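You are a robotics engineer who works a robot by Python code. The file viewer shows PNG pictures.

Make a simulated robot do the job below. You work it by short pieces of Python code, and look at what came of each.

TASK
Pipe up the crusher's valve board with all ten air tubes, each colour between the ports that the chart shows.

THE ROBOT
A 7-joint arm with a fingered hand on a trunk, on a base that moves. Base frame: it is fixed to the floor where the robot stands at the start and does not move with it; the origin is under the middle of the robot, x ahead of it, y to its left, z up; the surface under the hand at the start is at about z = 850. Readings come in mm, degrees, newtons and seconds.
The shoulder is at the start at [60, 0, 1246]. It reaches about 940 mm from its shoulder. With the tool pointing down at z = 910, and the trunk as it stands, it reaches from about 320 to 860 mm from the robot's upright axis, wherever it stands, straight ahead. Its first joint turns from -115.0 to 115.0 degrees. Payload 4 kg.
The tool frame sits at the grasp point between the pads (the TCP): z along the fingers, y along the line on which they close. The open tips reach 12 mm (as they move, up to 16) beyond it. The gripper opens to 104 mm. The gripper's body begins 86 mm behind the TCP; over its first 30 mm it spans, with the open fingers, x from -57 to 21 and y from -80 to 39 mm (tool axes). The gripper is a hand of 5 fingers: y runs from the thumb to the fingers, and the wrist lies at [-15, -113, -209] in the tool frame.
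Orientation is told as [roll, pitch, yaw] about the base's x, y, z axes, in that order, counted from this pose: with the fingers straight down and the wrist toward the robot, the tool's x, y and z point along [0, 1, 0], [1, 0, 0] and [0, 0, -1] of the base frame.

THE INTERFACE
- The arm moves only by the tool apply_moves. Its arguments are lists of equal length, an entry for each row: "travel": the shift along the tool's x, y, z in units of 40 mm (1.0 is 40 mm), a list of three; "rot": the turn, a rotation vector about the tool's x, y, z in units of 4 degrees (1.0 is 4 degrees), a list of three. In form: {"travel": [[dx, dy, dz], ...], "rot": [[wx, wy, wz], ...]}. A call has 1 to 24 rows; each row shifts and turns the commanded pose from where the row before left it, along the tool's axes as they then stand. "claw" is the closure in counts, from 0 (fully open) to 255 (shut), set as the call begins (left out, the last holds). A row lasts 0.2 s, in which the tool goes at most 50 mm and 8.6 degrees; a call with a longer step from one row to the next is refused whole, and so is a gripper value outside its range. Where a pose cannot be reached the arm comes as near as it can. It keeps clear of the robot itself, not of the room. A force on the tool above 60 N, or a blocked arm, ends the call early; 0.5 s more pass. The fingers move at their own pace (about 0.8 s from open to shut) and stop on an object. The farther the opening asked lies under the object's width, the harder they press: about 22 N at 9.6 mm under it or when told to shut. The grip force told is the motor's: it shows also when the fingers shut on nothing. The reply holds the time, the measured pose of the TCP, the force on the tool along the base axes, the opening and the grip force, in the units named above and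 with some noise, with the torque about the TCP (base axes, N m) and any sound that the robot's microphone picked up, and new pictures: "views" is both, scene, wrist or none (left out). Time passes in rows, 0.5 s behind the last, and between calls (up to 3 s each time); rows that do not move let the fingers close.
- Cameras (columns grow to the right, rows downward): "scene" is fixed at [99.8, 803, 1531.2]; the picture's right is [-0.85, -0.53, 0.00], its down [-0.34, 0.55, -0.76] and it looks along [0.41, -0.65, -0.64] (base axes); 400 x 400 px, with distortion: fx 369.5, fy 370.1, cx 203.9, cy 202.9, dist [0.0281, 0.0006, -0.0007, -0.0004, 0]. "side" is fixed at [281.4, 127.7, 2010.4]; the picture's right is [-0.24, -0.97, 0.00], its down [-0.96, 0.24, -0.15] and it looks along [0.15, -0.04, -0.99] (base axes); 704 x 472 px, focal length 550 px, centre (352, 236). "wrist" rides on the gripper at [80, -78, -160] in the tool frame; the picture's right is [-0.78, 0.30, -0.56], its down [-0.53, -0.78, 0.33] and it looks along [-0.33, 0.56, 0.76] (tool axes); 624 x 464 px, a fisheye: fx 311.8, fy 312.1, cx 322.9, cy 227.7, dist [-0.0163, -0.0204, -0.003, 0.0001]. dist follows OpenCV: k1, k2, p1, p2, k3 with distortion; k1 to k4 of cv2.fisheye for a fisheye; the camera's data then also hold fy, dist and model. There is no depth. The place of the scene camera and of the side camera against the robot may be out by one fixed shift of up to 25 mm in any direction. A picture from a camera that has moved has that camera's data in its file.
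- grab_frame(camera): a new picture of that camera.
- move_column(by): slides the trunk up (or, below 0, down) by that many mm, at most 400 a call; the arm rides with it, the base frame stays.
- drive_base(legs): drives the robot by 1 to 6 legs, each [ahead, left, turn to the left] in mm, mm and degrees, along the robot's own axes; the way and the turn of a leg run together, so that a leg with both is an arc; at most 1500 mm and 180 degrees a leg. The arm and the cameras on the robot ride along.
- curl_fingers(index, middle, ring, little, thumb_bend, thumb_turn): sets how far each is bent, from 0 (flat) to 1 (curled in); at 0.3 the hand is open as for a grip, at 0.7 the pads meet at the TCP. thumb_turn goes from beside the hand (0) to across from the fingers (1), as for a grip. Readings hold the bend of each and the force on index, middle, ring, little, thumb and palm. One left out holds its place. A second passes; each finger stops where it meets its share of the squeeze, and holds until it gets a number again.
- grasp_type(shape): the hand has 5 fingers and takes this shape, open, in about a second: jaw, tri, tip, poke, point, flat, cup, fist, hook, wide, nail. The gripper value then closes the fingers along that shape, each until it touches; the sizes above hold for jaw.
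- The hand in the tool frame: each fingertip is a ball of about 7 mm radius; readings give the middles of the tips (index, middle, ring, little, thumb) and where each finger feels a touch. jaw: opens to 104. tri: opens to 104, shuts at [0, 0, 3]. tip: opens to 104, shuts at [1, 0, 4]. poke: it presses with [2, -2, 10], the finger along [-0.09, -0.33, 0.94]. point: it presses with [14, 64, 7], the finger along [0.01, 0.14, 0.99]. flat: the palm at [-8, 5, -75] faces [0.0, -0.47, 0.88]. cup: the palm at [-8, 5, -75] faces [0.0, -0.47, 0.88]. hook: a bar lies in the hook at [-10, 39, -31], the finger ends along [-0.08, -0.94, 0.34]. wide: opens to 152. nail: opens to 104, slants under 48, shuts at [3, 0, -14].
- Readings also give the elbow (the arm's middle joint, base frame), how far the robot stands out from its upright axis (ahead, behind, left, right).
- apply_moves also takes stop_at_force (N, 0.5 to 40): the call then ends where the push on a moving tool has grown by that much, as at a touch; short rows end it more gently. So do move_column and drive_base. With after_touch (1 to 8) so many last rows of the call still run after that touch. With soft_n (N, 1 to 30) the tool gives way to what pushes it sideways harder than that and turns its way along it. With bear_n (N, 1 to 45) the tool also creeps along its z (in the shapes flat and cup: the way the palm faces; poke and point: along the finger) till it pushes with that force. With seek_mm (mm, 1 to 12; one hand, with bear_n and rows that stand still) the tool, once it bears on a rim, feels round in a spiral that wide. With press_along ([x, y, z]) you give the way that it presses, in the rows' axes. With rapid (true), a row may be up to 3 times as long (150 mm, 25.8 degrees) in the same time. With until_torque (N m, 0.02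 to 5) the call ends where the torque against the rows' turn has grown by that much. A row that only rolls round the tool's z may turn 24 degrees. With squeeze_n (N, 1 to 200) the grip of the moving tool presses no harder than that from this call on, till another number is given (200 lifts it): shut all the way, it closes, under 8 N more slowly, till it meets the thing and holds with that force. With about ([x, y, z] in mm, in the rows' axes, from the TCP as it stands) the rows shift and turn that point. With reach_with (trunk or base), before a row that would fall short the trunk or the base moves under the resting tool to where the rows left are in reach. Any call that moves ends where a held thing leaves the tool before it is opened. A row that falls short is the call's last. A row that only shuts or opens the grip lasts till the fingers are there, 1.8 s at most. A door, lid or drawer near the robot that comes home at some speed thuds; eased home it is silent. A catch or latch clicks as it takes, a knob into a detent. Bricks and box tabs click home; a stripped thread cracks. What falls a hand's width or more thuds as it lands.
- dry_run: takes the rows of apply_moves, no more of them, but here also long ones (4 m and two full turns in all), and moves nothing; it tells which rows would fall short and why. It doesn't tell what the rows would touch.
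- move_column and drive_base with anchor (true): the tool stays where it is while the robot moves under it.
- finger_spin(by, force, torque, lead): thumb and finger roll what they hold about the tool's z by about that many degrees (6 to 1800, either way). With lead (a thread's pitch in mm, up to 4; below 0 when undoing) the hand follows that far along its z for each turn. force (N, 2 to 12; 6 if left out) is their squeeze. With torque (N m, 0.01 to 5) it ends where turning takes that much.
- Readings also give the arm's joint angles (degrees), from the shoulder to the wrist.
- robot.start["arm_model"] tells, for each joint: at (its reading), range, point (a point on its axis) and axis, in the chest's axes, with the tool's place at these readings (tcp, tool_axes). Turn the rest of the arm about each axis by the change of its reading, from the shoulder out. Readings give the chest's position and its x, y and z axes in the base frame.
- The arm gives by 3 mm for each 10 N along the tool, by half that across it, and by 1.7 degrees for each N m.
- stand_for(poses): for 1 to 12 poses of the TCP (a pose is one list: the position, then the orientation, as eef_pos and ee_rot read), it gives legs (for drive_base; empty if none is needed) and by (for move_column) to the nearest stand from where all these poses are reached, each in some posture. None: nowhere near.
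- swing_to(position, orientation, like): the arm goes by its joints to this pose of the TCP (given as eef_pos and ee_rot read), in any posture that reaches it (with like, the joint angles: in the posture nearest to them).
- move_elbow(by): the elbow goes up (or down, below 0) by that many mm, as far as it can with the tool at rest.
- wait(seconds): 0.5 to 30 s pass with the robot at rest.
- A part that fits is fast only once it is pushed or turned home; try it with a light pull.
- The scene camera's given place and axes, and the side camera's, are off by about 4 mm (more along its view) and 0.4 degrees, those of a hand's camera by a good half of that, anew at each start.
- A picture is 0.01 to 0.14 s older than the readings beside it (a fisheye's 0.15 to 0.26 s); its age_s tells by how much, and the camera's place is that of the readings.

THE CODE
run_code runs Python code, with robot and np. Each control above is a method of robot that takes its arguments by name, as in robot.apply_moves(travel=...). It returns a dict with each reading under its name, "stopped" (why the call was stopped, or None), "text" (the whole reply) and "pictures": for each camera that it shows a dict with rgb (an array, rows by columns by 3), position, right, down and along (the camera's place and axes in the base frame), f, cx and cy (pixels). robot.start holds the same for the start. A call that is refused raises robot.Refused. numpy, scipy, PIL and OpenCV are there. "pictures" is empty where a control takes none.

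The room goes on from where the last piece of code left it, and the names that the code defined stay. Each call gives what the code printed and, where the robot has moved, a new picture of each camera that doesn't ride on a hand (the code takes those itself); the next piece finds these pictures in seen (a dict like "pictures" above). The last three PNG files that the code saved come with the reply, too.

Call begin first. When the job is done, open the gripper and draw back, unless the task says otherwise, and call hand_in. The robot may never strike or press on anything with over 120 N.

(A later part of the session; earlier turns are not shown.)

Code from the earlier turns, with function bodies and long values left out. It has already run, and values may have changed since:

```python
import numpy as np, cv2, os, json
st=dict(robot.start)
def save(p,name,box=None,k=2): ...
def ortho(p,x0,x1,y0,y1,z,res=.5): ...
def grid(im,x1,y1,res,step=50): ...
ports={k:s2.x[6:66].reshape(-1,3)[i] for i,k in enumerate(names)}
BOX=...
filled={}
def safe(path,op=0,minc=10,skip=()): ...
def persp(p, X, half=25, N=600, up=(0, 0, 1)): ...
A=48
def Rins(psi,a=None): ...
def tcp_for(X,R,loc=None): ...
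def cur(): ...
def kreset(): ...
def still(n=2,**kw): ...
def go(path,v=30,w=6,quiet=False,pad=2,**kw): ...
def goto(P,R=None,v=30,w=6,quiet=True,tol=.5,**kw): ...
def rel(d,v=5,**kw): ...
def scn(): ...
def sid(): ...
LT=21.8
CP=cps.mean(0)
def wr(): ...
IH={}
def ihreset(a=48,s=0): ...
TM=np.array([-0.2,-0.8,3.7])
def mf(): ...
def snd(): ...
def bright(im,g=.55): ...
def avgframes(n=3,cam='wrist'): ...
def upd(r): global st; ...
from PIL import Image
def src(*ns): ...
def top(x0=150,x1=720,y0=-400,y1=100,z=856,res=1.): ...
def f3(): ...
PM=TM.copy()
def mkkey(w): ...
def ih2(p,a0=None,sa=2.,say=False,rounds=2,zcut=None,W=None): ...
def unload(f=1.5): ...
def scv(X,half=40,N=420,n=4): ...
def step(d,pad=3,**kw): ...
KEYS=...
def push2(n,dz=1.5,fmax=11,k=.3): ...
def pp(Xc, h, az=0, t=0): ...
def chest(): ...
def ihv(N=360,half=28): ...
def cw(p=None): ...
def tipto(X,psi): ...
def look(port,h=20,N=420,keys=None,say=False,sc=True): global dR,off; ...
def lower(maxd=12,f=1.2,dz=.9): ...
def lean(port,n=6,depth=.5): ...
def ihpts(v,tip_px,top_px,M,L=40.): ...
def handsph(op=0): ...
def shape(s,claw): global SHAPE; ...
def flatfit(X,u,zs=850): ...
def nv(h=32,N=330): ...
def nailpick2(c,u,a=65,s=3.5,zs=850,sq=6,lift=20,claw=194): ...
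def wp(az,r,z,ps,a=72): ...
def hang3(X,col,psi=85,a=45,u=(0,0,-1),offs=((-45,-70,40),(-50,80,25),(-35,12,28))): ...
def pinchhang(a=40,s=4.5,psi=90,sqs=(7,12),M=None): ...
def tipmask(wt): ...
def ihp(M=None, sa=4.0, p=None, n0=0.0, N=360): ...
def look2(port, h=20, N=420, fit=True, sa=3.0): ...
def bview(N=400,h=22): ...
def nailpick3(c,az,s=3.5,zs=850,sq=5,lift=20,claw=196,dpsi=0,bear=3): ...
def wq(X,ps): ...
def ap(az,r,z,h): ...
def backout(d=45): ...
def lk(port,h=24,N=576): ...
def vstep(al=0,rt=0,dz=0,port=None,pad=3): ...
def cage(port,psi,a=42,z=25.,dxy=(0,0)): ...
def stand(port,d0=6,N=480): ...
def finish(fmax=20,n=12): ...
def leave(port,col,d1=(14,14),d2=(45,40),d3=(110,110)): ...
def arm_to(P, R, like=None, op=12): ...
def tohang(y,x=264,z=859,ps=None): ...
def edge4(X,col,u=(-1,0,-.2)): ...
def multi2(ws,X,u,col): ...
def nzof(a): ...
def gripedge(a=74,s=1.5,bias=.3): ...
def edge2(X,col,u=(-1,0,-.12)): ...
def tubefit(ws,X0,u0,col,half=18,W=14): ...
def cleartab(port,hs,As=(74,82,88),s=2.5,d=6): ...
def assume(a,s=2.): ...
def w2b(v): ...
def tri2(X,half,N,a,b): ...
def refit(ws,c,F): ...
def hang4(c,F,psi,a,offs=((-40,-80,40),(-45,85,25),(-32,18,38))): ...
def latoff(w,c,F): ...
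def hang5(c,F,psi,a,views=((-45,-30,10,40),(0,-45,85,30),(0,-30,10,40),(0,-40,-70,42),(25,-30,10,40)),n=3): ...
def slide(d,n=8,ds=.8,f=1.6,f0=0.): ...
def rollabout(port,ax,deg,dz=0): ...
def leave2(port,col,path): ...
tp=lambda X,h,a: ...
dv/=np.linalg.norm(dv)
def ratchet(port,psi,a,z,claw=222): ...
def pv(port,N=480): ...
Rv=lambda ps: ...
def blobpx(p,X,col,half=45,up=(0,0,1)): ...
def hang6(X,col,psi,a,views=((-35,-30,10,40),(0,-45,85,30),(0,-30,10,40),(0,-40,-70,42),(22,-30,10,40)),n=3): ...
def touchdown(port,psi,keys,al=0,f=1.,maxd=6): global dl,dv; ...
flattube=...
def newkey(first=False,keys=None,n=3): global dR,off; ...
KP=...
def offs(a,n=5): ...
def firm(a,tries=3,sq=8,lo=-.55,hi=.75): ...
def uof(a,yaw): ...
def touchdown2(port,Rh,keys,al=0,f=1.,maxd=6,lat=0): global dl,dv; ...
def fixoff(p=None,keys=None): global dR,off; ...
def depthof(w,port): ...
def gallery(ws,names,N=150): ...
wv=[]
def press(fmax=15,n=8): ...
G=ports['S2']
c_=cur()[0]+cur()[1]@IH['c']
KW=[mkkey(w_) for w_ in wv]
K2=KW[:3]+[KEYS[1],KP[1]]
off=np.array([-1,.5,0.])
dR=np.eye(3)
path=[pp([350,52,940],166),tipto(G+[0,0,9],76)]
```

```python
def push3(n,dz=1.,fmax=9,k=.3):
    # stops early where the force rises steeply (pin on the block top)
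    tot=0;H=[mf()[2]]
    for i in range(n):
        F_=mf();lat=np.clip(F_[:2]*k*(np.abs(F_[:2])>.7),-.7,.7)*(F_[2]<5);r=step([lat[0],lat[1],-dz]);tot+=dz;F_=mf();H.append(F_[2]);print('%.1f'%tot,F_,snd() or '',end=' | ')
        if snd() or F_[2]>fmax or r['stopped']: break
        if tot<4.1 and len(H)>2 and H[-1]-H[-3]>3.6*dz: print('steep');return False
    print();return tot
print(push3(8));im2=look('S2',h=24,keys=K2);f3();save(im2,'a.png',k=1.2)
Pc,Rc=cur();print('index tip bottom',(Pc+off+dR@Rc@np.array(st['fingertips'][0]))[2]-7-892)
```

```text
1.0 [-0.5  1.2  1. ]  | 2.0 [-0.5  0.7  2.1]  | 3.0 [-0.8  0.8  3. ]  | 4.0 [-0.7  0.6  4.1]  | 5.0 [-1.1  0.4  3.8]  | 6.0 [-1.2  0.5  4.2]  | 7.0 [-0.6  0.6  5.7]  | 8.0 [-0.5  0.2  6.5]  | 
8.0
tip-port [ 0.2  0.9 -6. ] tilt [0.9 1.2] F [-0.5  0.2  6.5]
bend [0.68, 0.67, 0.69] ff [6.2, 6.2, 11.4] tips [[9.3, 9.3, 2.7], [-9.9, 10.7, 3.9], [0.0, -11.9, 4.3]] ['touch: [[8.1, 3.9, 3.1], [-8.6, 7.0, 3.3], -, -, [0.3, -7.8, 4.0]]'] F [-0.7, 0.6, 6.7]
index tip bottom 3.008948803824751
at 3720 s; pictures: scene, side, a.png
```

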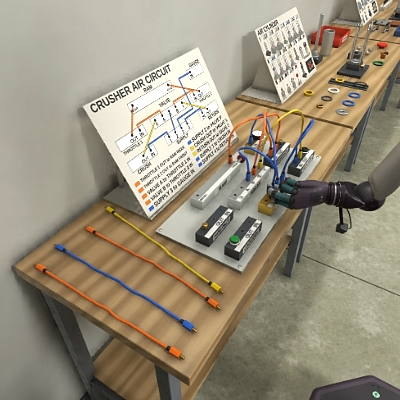

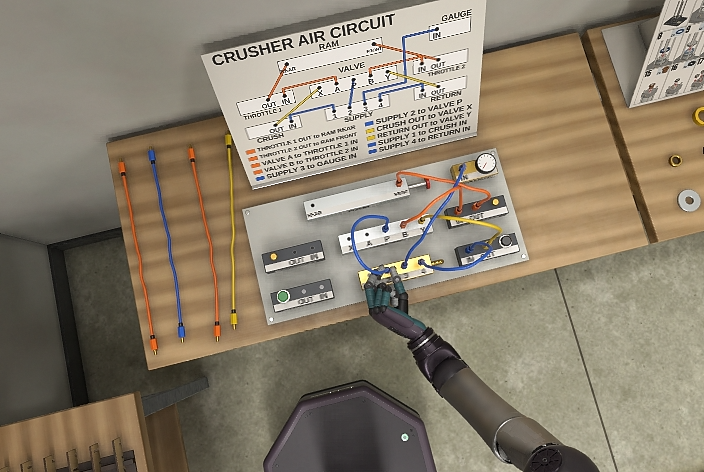

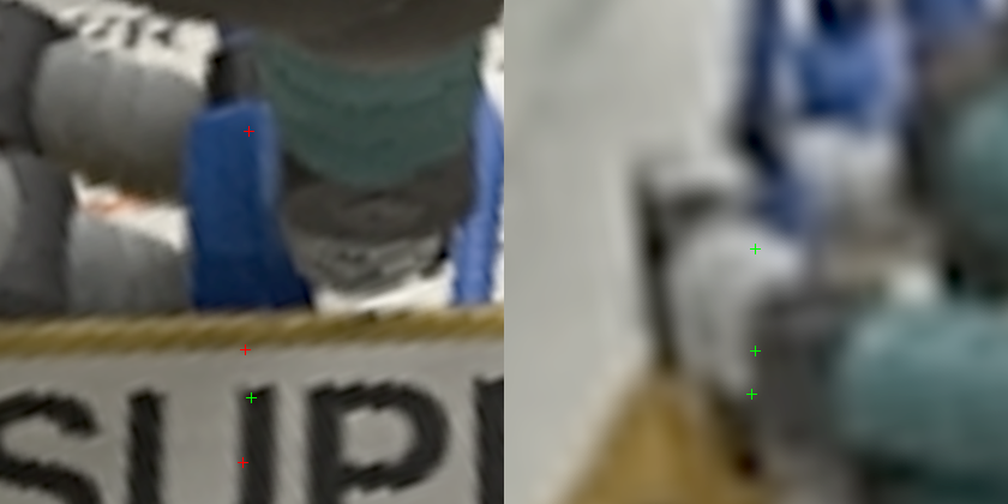

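```python
def home(port,fmax=19,zg=None):
    X=ports[port];g=cur()[0]+off+dR@cur()[1]@TM-X;dd=X[2]-(IH['sc']+IH['sF'][:,2]*LT)[2];ax=g[:2]+IH['gerr'][:2];n=cur()[1][:2,2];n=n/np.linalg.norm(n)
    tgt=ax*.6-n*.4;zt_=(30.3-dd) if zg is None else zg;step(np.r_[tgt-g[:2],zt_-g[2]],pad=2)
    still(7,claw=255,squeeze_n=3);f3()
    if max(st['finger forces'][0],st['finger forces'][1])<.8: print('no grip');return None
    still(3,squeeze_n=10);still(2,squeeze_n=16);im=stand(port,d0=dd);L=np.degrees(-IH['sF'][:2,2])
    if np.hypot(*L)>2.5: rollabout(port,np.array([L[1],-L[0],0])/np.hypot(*L),min(8,np.hypot(*L)*.85))
    ok=push2(12,1.4,fmax,k=0.)
    if ok: push2(2,1.2,15,k=0.)
    return ok,np.hstack([im[:,:480],pv(port)])
push2(2,1.,9.5,k=0);unload();KEYSET=KP+KW+[KEYS[1],KEYS[3]]
im=cage('S2',72,44,24.5)
if im is not None:
    save(im,'a.png',k=1);dd=G[2]-(IH['sc']+IH['sF'][:,2]*LT)[2]
    if 3.5<dd<9 and IH['gerr'][:2]@IH['gerr'][:2]<16:
        r=home('S2')
        if r: print(r[0]);save(r[1],'b.png',k=1)
```

```text
1.0 [-0.6  0.2  8.1] [6.1, 6.4, 11.9]  | 2.0 [-0.7  0.1  9.4] [5.9, 6.7, 12.1]  | 
unloaded [-1.1  0.3  0.9]
rloc [-0.4  1.5 -0. ] [-0.06, 0.06, 0.0] n 410 near 293 med px 0.20
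S2 depth 6.0 lean [0.9 2.9] e 0.32 grip z 21.2 axis-grip [-0.5  0.3  0. ]
bend [0.66, 0.68, 0.7] ff [4.0, 2.4, 5.7] tips [[10.2, 9.5, 4.1], [-9.6, 8.7, 5.2], [0.0, -12.2, 3.6]] ['touch: [[7.5, 6.0, 7.2], [-5.6, 5.3, 3.0], -, -, [-0.5, -6.2, 4.2]]'] F [-1.2, 1.1, 1.5]
rloc [-0.5  1.3  0.2] [-0.04, 0.09, 0.0] n 417 near 296 med px 0.22
S2 depth 6.6 lean [4.8 3.6] e 0.23 grip z 24.7 axis-grip [2.5 0.5 0. ]
[-2.8  0.9  0.8] [] [11.9, 11.5, 16.6]
1.4 [-2.6  0.9  3. ] [12.0, 12.1, 16.8]  | 2.8 [-2.6  0.9  5.6] [12.0, 12.8, 17.1]  | 4.2 [-2.8  1.2  8.4] [11.7, 14.0, 17.4]  | 5.6 [-3.1  0.9 10.2] [11.6, 14.7, 17.7]  | 7.0 [-3.6  1.1 11.9] [12.5, 15.3, 17.8]  | 8.4 [-2.8  0.7 11. ] [12.5, 15.0, 17.8]  | >> ['heard: snap']
9.8 [-3.2  1.4 10.6] [12.2, 15.4, 17.9] ['heard: snap'] | 
1.2 [-3.4  1.3 13.1] [13.2, 15.9, 18.0]  | 2.4 [-2.9  0.7 15.2] [12.5, 16.8, 18.6]  | 
True
at 3745 s; pictures: scene, side, a.png, b.png
```

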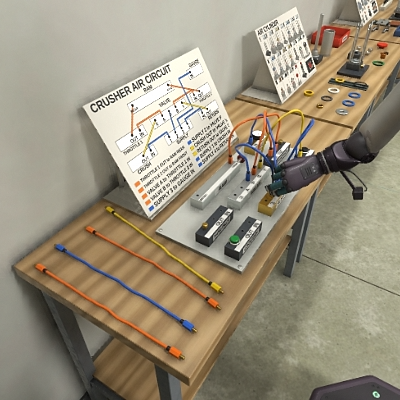

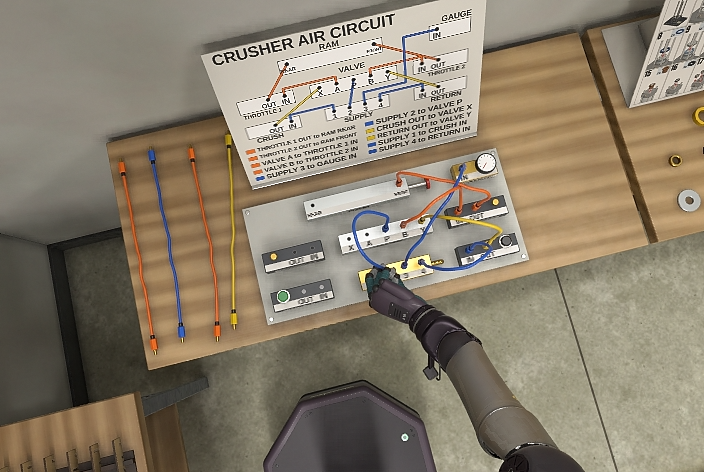

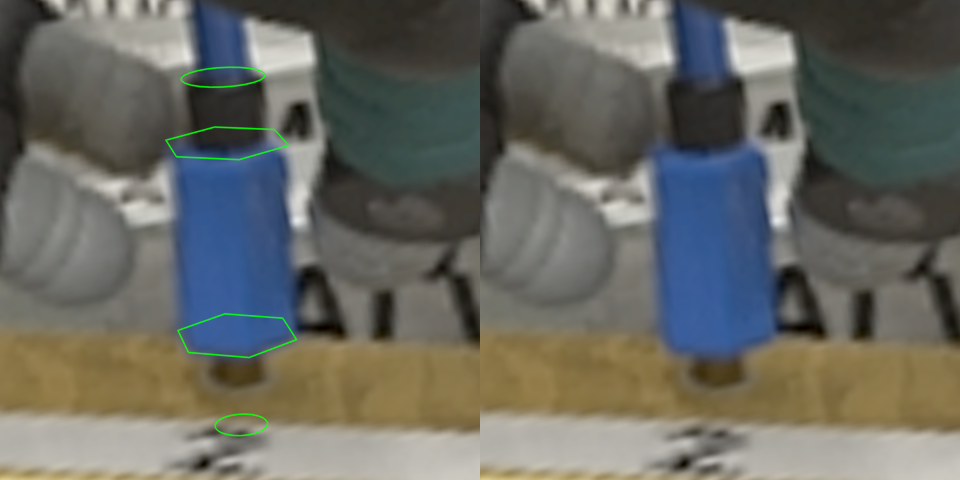

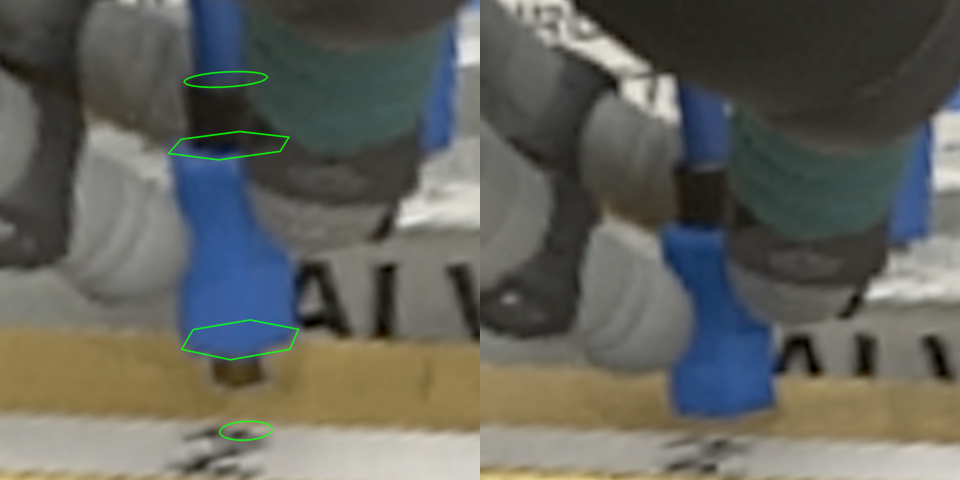

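```python
leave('S2','b',d2=(45,30),d3=(110,70));still(3)
s_,d_=scn(),sid();X0=np.array([430,60,950.]);w=fixoff()
save(np.hstack([bright(persp(q,X0,130,460,up=u_)['rgb'],.8) for q,u_ in ((s_,(0,0,1)),(d_,(1,0,0)),(w,(0,0,1)))]),'a.png',k=1)
```

```text
pull [8.6, 2.7, -0.2, 0.4, 0.1, -0.5, -3.4] []
rloc [0.7 0.5 0.6] [0.05, -0.1, 0.02] n 443 near 313 med px 0.17
at 3761 s; pictures: scene, side, a.png
```

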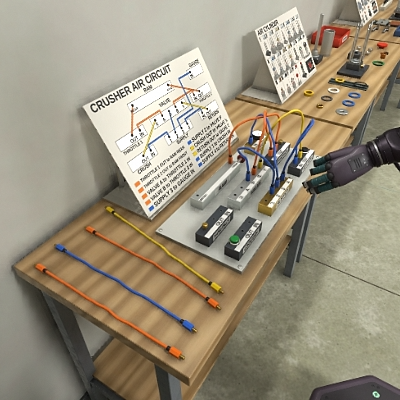

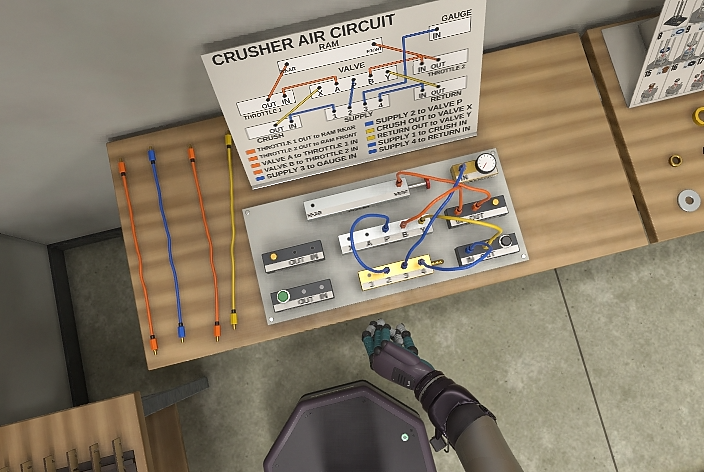

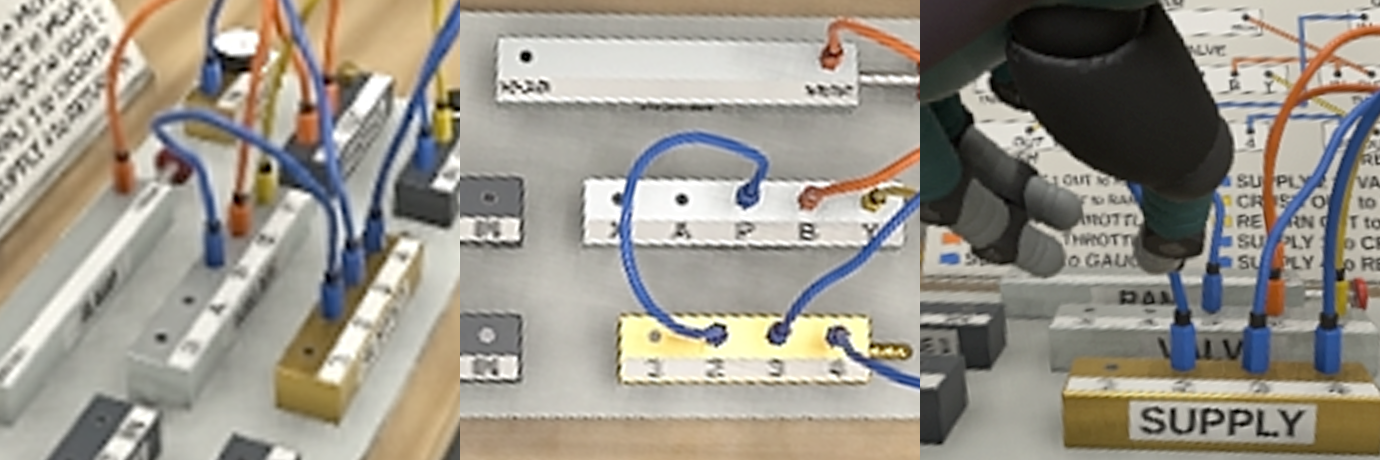

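```python
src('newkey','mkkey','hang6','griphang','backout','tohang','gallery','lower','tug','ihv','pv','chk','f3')
Image.fromarray(bright(top(150,800,-250,650,856,1.),.8)).save('a.png')
s=scn();save(s,'b.png',k=2)
print(st['robot x, y, heading'],st['eef_pos'],st['joint angles'],ports.keys())
```

```text
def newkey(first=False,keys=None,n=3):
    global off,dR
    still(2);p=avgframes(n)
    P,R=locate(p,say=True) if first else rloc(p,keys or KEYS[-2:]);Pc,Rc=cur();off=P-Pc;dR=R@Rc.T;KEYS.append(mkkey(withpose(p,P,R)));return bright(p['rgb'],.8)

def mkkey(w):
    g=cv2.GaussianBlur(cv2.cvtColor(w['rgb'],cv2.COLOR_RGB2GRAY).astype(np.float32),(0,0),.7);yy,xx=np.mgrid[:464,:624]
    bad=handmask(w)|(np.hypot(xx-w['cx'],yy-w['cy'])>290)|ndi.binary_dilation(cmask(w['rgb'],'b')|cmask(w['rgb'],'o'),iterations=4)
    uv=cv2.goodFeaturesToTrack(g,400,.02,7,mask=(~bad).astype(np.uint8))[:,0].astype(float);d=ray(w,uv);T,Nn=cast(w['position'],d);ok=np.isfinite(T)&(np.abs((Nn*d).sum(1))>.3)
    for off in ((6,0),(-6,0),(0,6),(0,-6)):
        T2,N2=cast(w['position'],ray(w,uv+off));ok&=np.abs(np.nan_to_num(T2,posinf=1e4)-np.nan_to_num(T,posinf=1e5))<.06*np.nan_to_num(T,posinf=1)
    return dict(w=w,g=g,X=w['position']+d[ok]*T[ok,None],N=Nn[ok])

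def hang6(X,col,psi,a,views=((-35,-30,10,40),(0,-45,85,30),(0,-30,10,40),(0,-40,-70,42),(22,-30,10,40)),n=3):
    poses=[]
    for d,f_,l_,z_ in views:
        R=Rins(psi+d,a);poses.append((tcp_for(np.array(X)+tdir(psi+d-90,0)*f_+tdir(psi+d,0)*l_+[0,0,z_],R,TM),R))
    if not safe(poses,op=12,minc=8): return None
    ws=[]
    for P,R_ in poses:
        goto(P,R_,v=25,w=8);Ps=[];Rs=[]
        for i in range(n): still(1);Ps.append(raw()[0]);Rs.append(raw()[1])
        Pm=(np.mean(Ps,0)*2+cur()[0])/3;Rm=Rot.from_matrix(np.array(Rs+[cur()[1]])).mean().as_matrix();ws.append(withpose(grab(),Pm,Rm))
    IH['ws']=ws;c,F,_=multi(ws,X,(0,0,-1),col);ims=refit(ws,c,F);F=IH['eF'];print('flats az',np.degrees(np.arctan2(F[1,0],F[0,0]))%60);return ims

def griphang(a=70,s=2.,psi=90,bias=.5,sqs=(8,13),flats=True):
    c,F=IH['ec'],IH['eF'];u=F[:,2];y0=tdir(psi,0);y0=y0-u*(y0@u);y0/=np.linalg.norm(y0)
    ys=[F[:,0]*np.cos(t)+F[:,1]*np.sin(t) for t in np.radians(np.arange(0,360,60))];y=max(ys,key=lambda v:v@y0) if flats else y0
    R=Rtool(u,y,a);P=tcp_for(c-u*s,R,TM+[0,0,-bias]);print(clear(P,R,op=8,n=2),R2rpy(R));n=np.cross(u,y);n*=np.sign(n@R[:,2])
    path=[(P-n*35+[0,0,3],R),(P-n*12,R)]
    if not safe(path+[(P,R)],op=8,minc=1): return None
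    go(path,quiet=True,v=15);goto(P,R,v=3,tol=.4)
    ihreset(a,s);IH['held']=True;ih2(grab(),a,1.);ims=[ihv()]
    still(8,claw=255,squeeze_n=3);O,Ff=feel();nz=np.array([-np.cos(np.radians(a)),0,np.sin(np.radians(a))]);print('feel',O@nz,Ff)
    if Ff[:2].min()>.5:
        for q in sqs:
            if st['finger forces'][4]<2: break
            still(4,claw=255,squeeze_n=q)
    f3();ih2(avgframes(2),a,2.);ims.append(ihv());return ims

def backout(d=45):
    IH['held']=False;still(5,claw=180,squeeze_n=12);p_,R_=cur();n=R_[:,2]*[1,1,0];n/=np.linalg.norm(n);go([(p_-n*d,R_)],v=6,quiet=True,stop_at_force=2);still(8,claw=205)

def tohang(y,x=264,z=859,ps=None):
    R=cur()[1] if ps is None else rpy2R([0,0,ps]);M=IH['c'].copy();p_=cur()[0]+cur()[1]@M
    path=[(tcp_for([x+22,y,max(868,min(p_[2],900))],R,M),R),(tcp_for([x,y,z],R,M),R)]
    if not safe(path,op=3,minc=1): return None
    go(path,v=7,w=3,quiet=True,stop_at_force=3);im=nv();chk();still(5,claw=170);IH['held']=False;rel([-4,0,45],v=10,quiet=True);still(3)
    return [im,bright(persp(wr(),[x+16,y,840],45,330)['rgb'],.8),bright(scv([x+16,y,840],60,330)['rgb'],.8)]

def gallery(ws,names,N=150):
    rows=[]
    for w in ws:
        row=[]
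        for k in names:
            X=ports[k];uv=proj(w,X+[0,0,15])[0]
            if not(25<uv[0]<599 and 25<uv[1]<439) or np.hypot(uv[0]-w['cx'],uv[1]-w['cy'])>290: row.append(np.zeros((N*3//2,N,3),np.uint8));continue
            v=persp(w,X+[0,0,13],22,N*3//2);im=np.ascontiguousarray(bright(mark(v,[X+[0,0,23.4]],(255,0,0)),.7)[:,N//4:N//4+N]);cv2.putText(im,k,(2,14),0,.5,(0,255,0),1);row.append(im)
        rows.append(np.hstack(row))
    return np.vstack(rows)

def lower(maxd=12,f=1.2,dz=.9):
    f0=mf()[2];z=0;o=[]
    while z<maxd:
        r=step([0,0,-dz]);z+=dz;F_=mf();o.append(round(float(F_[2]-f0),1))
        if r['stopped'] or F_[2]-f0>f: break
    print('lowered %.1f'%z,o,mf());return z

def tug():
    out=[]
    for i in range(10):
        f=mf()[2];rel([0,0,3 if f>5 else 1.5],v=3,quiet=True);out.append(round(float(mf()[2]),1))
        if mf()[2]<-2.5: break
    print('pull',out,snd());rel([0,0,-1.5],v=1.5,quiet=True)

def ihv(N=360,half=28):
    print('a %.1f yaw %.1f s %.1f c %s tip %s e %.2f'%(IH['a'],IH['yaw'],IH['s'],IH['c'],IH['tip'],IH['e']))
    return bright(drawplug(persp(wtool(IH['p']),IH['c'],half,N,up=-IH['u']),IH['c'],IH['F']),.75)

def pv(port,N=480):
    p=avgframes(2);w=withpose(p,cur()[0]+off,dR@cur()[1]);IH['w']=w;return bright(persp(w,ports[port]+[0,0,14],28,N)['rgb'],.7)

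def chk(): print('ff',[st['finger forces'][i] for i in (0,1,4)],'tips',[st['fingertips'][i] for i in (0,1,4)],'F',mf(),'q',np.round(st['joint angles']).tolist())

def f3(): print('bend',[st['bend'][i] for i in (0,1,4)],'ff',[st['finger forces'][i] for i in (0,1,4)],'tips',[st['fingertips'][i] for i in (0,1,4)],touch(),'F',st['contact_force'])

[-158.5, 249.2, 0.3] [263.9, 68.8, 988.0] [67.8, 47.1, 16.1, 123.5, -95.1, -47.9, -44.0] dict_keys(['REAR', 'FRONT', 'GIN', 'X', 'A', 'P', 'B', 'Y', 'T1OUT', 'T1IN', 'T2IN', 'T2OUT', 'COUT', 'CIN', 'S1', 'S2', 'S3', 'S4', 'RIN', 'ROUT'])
at 3761 s; pictures: a.png, b.png
```

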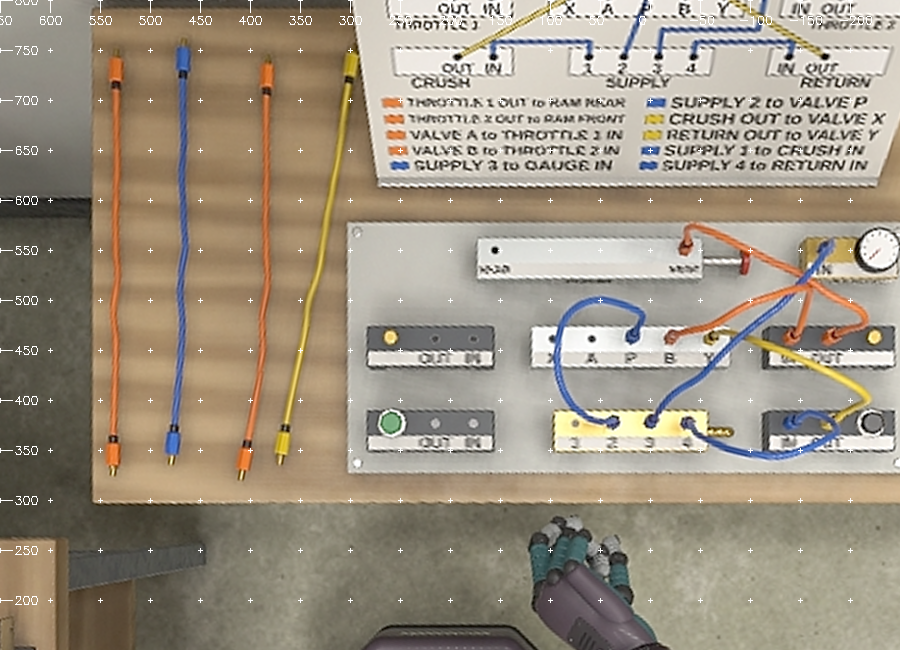

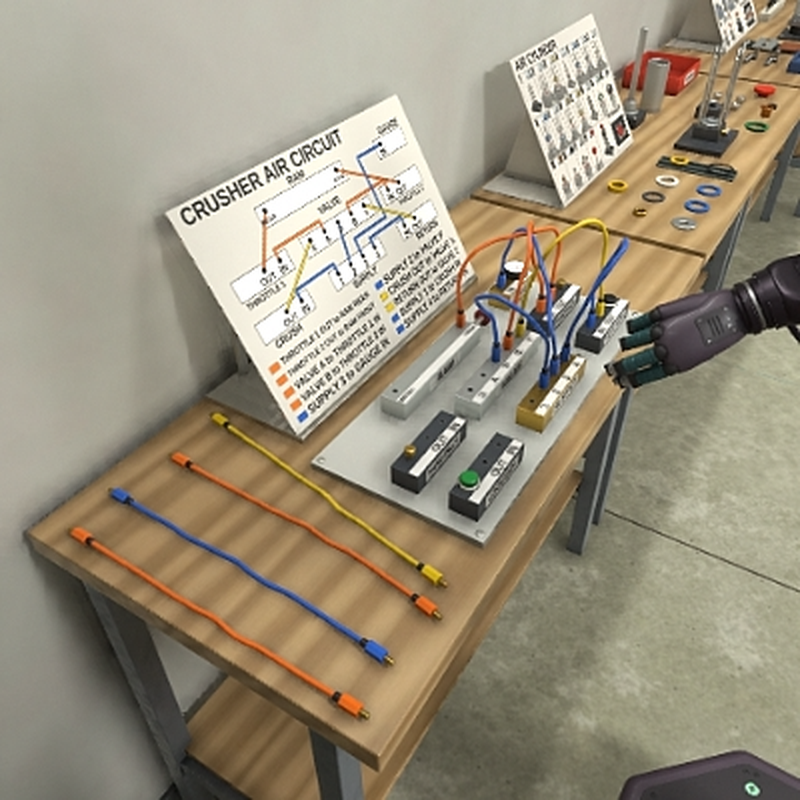

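```python
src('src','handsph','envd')
print(BOX if 'BOX' in globals() else None)
cleartab('T1OUT',[150,165,180,195,210,240],As=(74,82))
filled['T1OUT']='o'
cleartab('REAR',[135,150,165,180,195,225,250,270],As=(45,55,65,75))
cleartab('T1IN',[150,165,175,180,190,200],As=(74,82))
del filled['T1OUT']
print(TM,PM,LT,CP,A)
```

```text
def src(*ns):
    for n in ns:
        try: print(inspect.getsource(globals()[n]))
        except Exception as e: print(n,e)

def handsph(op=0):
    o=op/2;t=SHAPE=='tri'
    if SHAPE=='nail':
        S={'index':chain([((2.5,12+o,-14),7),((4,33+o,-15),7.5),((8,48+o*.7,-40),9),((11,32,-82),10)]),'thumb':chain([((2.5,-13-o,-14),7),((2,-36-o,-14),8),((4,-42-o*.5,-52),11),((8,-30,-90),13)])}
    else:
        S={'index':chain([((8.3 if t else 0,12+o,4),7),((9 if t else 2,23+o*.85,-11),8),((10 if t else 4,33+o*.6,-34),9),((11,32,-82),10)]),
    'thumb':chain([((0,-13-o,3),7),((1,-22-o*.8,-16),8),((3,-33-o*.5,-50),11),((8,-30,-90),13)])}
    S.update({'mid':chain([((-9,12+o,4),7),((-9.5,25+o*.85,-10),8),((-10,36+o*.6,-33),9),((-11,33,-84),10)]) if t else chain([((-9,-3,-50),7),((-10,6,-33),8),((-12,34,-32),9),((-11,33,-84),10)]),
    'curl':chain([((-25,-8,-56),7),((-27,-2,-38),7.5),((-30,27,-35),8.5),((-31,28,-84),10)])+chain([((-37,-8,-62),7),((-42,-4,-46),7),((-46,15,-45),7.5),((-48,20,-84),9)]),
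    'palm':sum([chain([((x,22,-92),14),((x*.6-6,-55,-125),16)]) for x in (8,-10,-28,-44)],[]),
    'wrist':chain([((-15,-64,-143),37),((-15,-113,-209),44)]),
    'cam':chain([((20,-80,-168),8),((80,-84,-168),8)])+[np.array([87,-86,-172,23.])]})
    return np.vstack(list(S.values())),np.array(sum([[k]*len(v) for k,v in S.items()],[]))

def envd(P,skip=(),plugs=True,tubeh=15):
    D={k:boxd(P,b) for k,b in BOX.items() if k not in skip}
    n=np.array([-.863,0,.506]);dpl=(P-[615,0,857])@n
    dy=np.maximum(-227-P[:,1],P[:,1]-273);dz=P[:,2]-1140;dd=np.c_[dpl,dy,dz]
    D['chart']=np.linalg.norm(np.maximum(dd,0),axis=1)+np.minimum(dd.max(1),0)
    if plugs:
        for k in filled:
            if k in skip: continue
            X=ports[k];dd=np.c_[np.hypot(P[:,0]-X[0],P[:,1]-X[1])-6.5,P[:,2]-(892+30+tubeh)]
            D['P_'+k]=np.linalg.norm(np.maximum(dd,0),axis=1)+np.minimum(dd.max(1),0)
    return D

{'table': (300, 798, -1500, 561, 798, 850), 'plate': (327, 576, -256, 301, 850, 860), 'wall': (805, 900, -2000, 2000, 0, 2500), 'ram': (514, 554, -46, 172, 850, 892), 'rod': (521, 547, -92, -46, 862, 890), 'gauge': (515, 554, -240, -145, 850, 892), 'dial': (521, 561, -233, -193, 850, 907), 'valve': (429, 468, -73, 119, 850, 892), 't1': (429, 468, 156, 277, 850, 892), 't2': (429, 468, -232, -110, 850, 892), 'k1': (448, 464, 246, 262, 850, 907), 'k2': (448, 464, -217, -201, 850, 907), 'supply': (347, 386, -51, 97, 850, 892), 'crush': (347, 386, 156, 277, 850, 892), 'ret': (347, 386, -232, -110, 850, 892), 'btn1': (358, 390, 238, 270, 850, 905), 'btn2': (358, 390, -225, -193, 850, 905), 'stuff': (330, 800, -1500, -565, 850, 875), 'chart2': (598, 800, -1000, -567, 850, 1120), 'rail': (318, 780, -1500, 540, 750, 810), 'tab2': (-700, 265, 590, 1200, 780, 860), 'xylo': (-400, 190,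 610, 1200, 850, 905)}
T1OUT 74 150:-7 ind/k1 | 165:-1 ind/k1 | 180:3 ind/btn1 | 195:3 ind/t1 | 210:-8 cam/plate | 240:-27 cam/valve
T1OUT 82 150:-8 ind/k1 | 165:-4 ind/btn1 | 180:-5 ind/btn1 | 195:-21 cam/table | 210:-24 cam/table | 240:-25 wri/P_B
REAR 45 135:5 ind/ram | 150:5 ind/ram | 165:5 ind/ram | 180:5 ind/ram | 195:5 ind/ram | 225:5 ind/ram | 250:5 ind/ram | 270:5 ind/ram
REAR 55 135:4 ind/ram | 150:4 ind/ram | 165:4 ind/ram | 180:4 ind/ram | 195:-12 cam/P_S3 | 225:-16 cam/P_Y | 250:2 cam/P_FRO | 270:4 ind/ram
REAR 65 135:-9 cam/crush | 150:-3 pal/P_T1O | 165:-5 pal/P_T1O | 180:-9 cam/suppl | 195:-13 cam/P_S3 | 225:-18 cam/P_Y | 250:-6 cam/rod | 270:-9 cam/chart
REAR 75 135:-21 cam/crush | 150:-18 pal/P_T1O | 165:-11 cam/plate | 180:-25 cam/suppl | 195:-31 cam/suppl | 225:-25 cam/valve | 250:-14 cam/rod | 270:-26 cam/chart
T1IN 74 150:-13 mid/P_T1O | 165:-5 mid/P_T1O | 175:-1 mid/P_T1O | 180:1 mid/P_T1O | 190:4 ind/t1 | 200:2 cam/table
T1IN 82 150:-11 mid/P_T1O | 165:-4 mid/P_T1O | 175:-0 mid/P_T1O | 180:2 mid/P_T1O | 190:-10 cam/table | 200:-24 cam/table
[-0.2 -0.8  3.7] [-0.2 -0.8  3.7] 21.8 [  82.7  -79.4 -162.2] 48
at 3761 s; pictures: none, as the robot has not moved
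```

```python
cleartab('T1OUT',[176,180,184,188,192],As=(76,78,80),d=5)
print(chest() if False else st['chest'] if 'chest' in st else [k for k in st.keys()])
R=Rv(90);path=[(np.array([270,200,1010.]),Rins(85,25)),(np.array([380,400,930.]),R)]
if safe(path,op=10): go(path,v=35,w=8,quiet=True);still(4,claw=248);w=wr();print(st['joint angles'])
print([ (x,np.round(flattube(w,x,402,'o'),1).tolist()) for x in (380,400,412,430)])
Image.fromarray(bright(grid(ortho(w,300,480,340,460,853,.3),480,460,.3),.8)).save('a.png')
```

```text
T1OUT 76 176:3 ind/btn1 | 180:2 ind/btn1 | 184:2 ind/btn1 | 188:2 ind/btn1 | 192:1 cam/table
T1OUT 78 176:0 ind/btn1 | 180:0 ind/btn1 | 184:-0 ind/btn1 | 188:-0 ind/btn1 | 192:-5 cam/table
T1OUT 80 176:-2 ind/btn1 | 180:-2 ind/btn1 | 184:-3 ind/btn1 | 188:-3 cam/table | 192:-11 cam/table
['stopped', 'text', 'clock', 'eef_pos', 'ee_rot', 'contact_force', 'mean force', 'wrist_torque', 'gripper_width', 'gripper_force', 'shape', 'bend', 'finger forces', 'fingertips', 'joint angles', 'elbow', "joints allow a turn about the tool's z of", 'trunk travel left (down, up)', 'robot x, y, heading', 'stands out', 'chest position', 'chest axes', 'pictures']
[1.0, 56.4, 7.4, 88.4, -132.2, -43.7, 55.0]
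[(380, [400.1, 7.6]), (400, [396.2, 7.4]), (412, [394.1, 7.6]), (430, [397.0, 17.8])]
at 3766 s; pictures: scene, side, a.png
```

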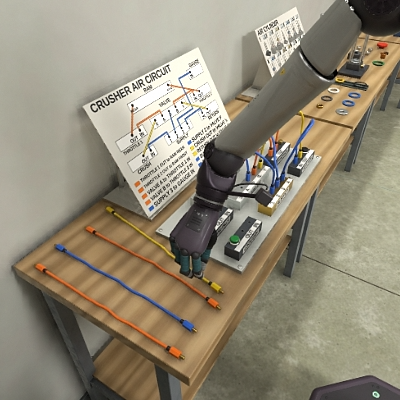

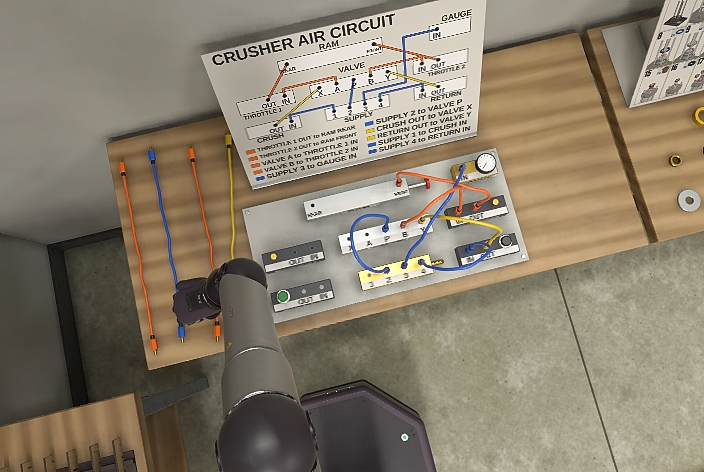

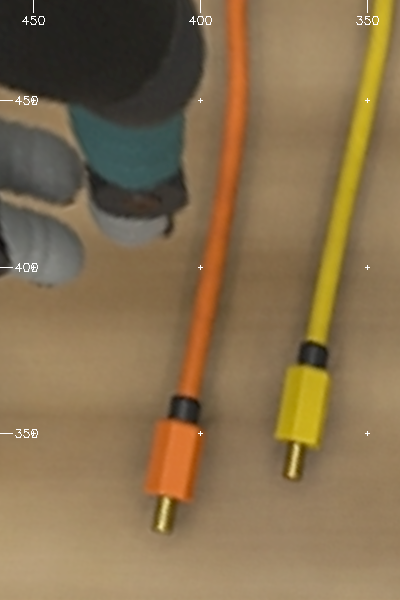

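```python
def slideout(x,y,dx,dy=0,ps=90):
    R=Rv(ps);P=tcp_for([x,y,870],R,TM);goto(P,R,v=15)
    r=rel([0,0,-16],v=2,stop_at_force=2,quiet=True);print('touch at',cur()[0],mf())
    r=rel([dx,dy,0],v=6,bear_n=2.5,quiet=True);print('end',cur()[0],mf())
    rel([0,0,45],v=12,quiet=True);still(4,claw=205)
slideout(412,394.1,-72,4,ps=97)
w=wr();Image.fromarray(np.hstack([bright(grid(ortho(w,220,400,340,460,853,.3),400,460,.3),.8)])).save('a.png')
Image.fromarray(bright(scv([290,410,850],70,420)['rgb'],.8)).save('b.png')
```

```text
t 3770.7 pos [412.1, 394.4, 864.6] rot [-0.2, 0.0, 97.2] F [-1.4, -0.3, 2.8] T [-0.01, 0.04, 0.02] w 3.3 ff [0.1, 0.0, 0.0, 0.0, 0.0, 0.0] stop stopped in row 8: the force on the tool changed by as much as was asked; the commanded pose now lies on the row's line, as far along as the tool got ["joints allow a turn about the tool's z of: [40.0, -260.0]", "stopped in row 8: the force on the tool changed by as much as was asked; the commanded pose now lies on the row's line, as far along as the tool got"]
touch at [412.1 394.4 864.6] [-1.4 -0.3  2.8]
end [339.9 398.9 863.9] [1.2 0.  2.5]
at 3776 s; pictures: scene, side, a.png, b.png
```

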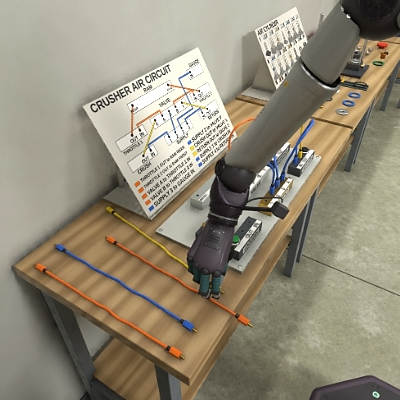

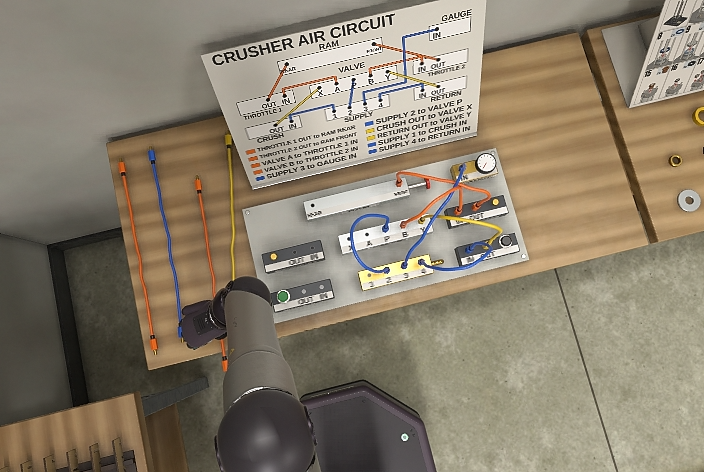

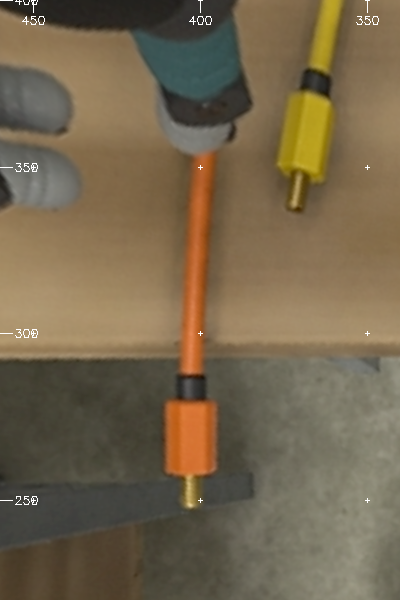

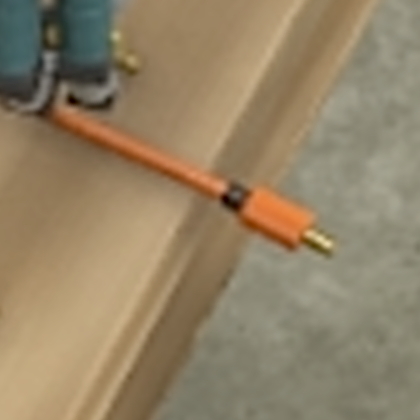

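```python
ims=edge2([269,403,851],'o');print(IH['ec'],IH['eF'][:,2]);Image.fromarray(np.hstack(ims)).save('a.png')
```

```text
multi [269.3 404.1 848.7] u [-98.6   5.7 -15.5] px [0.2 0.2] rolls [5. 1.] e [0.18, 0.14]
refit [269.2 404.2 848.7] [-99.    5.5 -12.8] [0.19, 0.14]
z by the edge 849.6 roll -3
[269.2 404.2 848.7] [-1.   0.1 -0.1]
at 3782 s; pictures: scene, side, a.png
```

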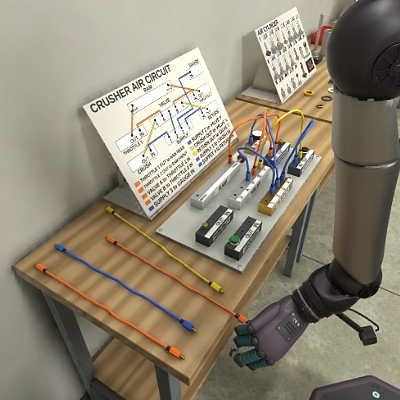

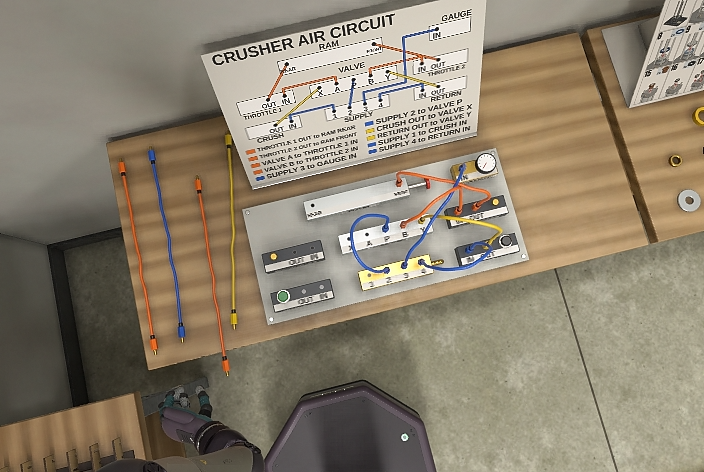

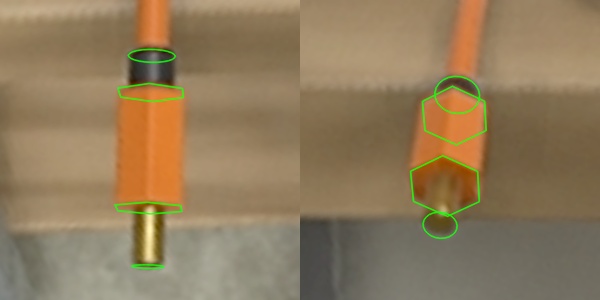

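```python
ims=gripedge(79,s=1.8,bias=.5)
if ims is not None:
    ok=firm(79,sq=8);print(ok);ih2(avgframes(2),79,3.);ims.append(ihv(330));Image.fromarray(np.hstack(ims)).save('a.png')
```

```text
[(10.9, 'mid', 'table'), (23.1, 'thumb', 'table')] [ 3.6  2.7 86.4]
a 78.8 yaw -0.1 s 1.4 c [ 1.2 -0.3  4. ] tip [22.6 -0.4  8.2] e 0.13
feel [-1.6 -1.9 -1.4] [1.6 1.6 3.3] [11.3, 10.2, -14.4]
a 78.3 yaw 1.0 s 1.6 c [ 1.3 -0.6  4.2] tip [22.6 -0.2  8.6] e 0.21
offs [-1.7 -2.2 -0.9] mean -1.43 [1.6 1.6 3.3] [11.3, 10.2, -14.4]
offs [ nan  nan -7.6] mean nan [0.3 0.  0.6] [7.1, 5.7, -6.1]
no grip
False
a 80.6 yaw -11.0 s -6.0 c [-6.4 -1.4  2.9] tip [14.7 -5.6  6.4] e 0.32
at 3800 s; pictures: scene, side, a.png
```

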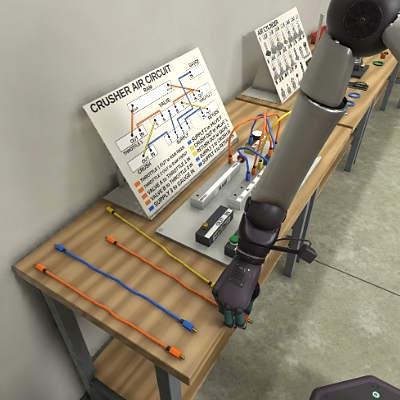

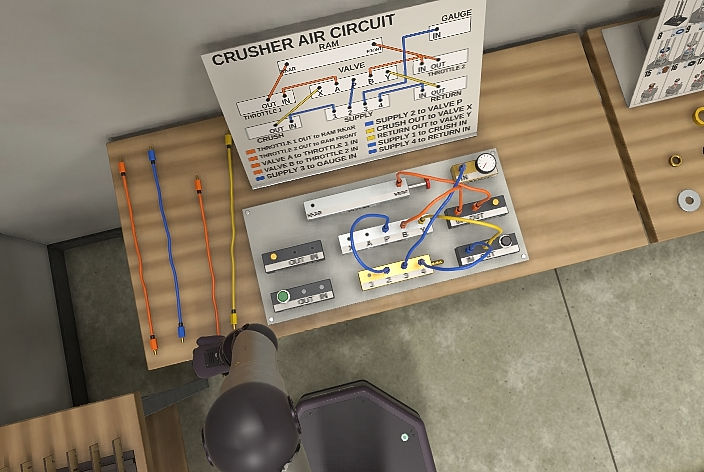

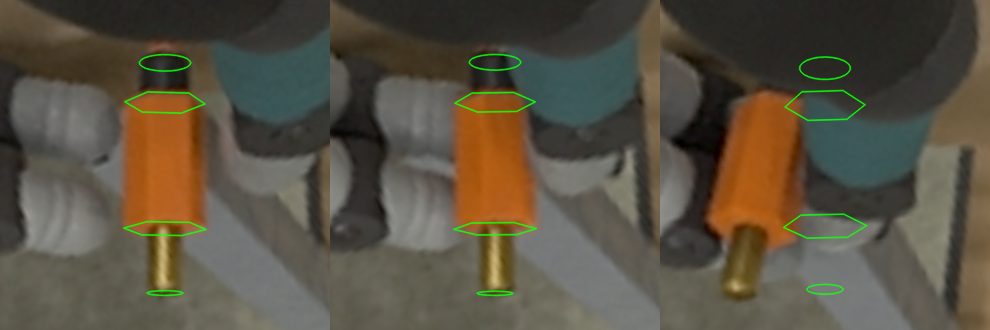

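```python
IH['held']=False;still(8,claw=200,squeeze_n=12);still(3)
ihreset(79,1.8);ih2(avgframes(2),79,3.);Image.fromarray(ihv(400)).save('a.png');f3()
```

```text
a 77.3 yaw 0.4 s 1.7 c [1.4 2.  4.5] tip [22.6  2.2  9.3] e 0.13
bend [0.62, 0.62, 0.61] ff [0.0, 0.1, 0.0] tips [[7.5, 18.4, 4.3], [-8.7, 17.7, 3.8], [-0.3, -20.2, 3.5]] [] F [0.3, -0.6, -0.1]
at 3803 s; pictures: scene, side, a.png
```

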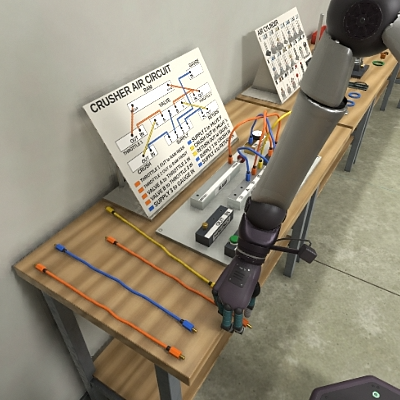

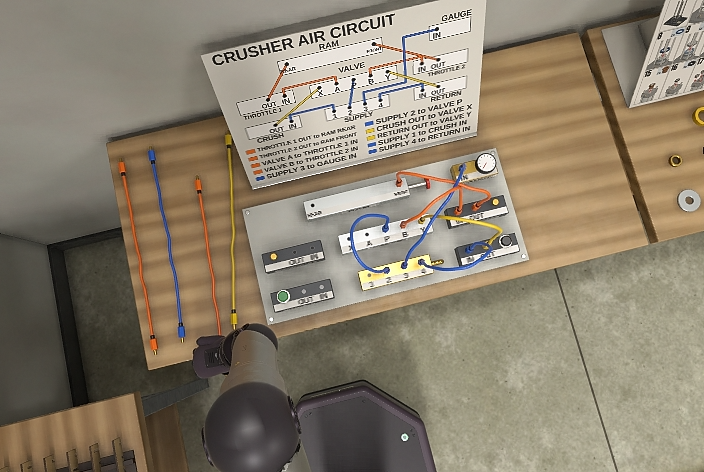

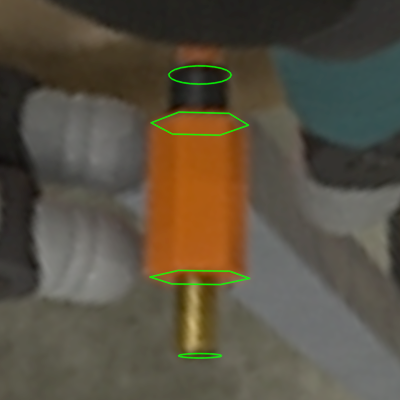

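```python
print(cur()[0]);X=cur()[0]+cur()[1]@IH['c'];print(X)
rel([0,0,45],v=10,quiet=True);still(3,claw=205)
ims=edge2(X,'o');print(IH['ec'],IH['eF'][:,2]);Image.fromarray(np.hstack(ims)).save('a.png')
```

```text
[271.2 405.4 852.9]
[269.6 407.4 848.5]
multi [269.4 407.8 849. ] u [-98.9   6.9 -12.8] px [0.1 0.1] rolls [ 3. -0.] e [0.18, 0.13]
refit [269.4 407.8 849. ] [-99.    6.7 -12.1] [0.19, 0.13]
z by the edge 849.8 roll -1
[269.4 407.8 849. ] [-1.   0.1 -0.1]
at 3809 s; pictures: scene, side, a.png
```

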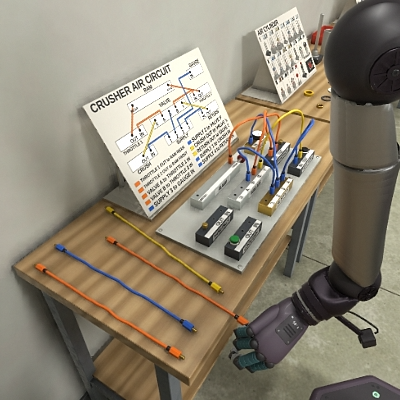

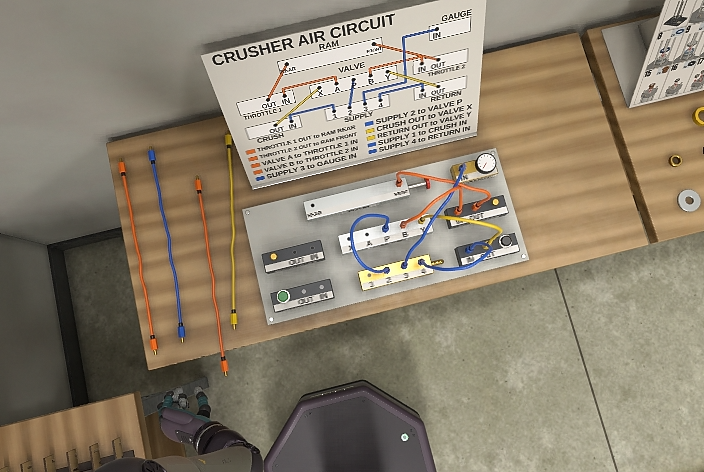

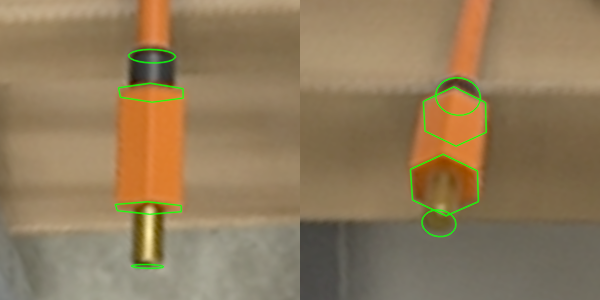

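```python
ims=gripedge(79,s=1.8,bias=-1.8)
if ims is not None:
    m,Ff=offs(79);Image.fromarray(np.hstack(ims)).save('a.png');print(cur()[0])
```

```text
[(11.5, 'mid', 'table'), (23.4, 'thumb', 'table')] [ 4.   1.4 86. ]
a 78.9 yaw 1.1 s 2.5 c [ 2.2 -1.1  4.6] tip [23.6 -0.6  8.8] e 0.13
feel [4.  1.5 3.6] [0.2 1.6 1.7] [7.3, 9.5, -9.3]
a 76.8 yaw 9.6 s 2.8 c [ 3.2 -4.6  4.7] tip [24.1 -1.   9.6] e 0.47
offs [nan 1.8 4.1] mean nan [0.1 1.3 1.2] [7.3, 8.4, -9.3]
[271.2 408.4 854.8]
at 3820 s; pictures: scene, side, a.png
```

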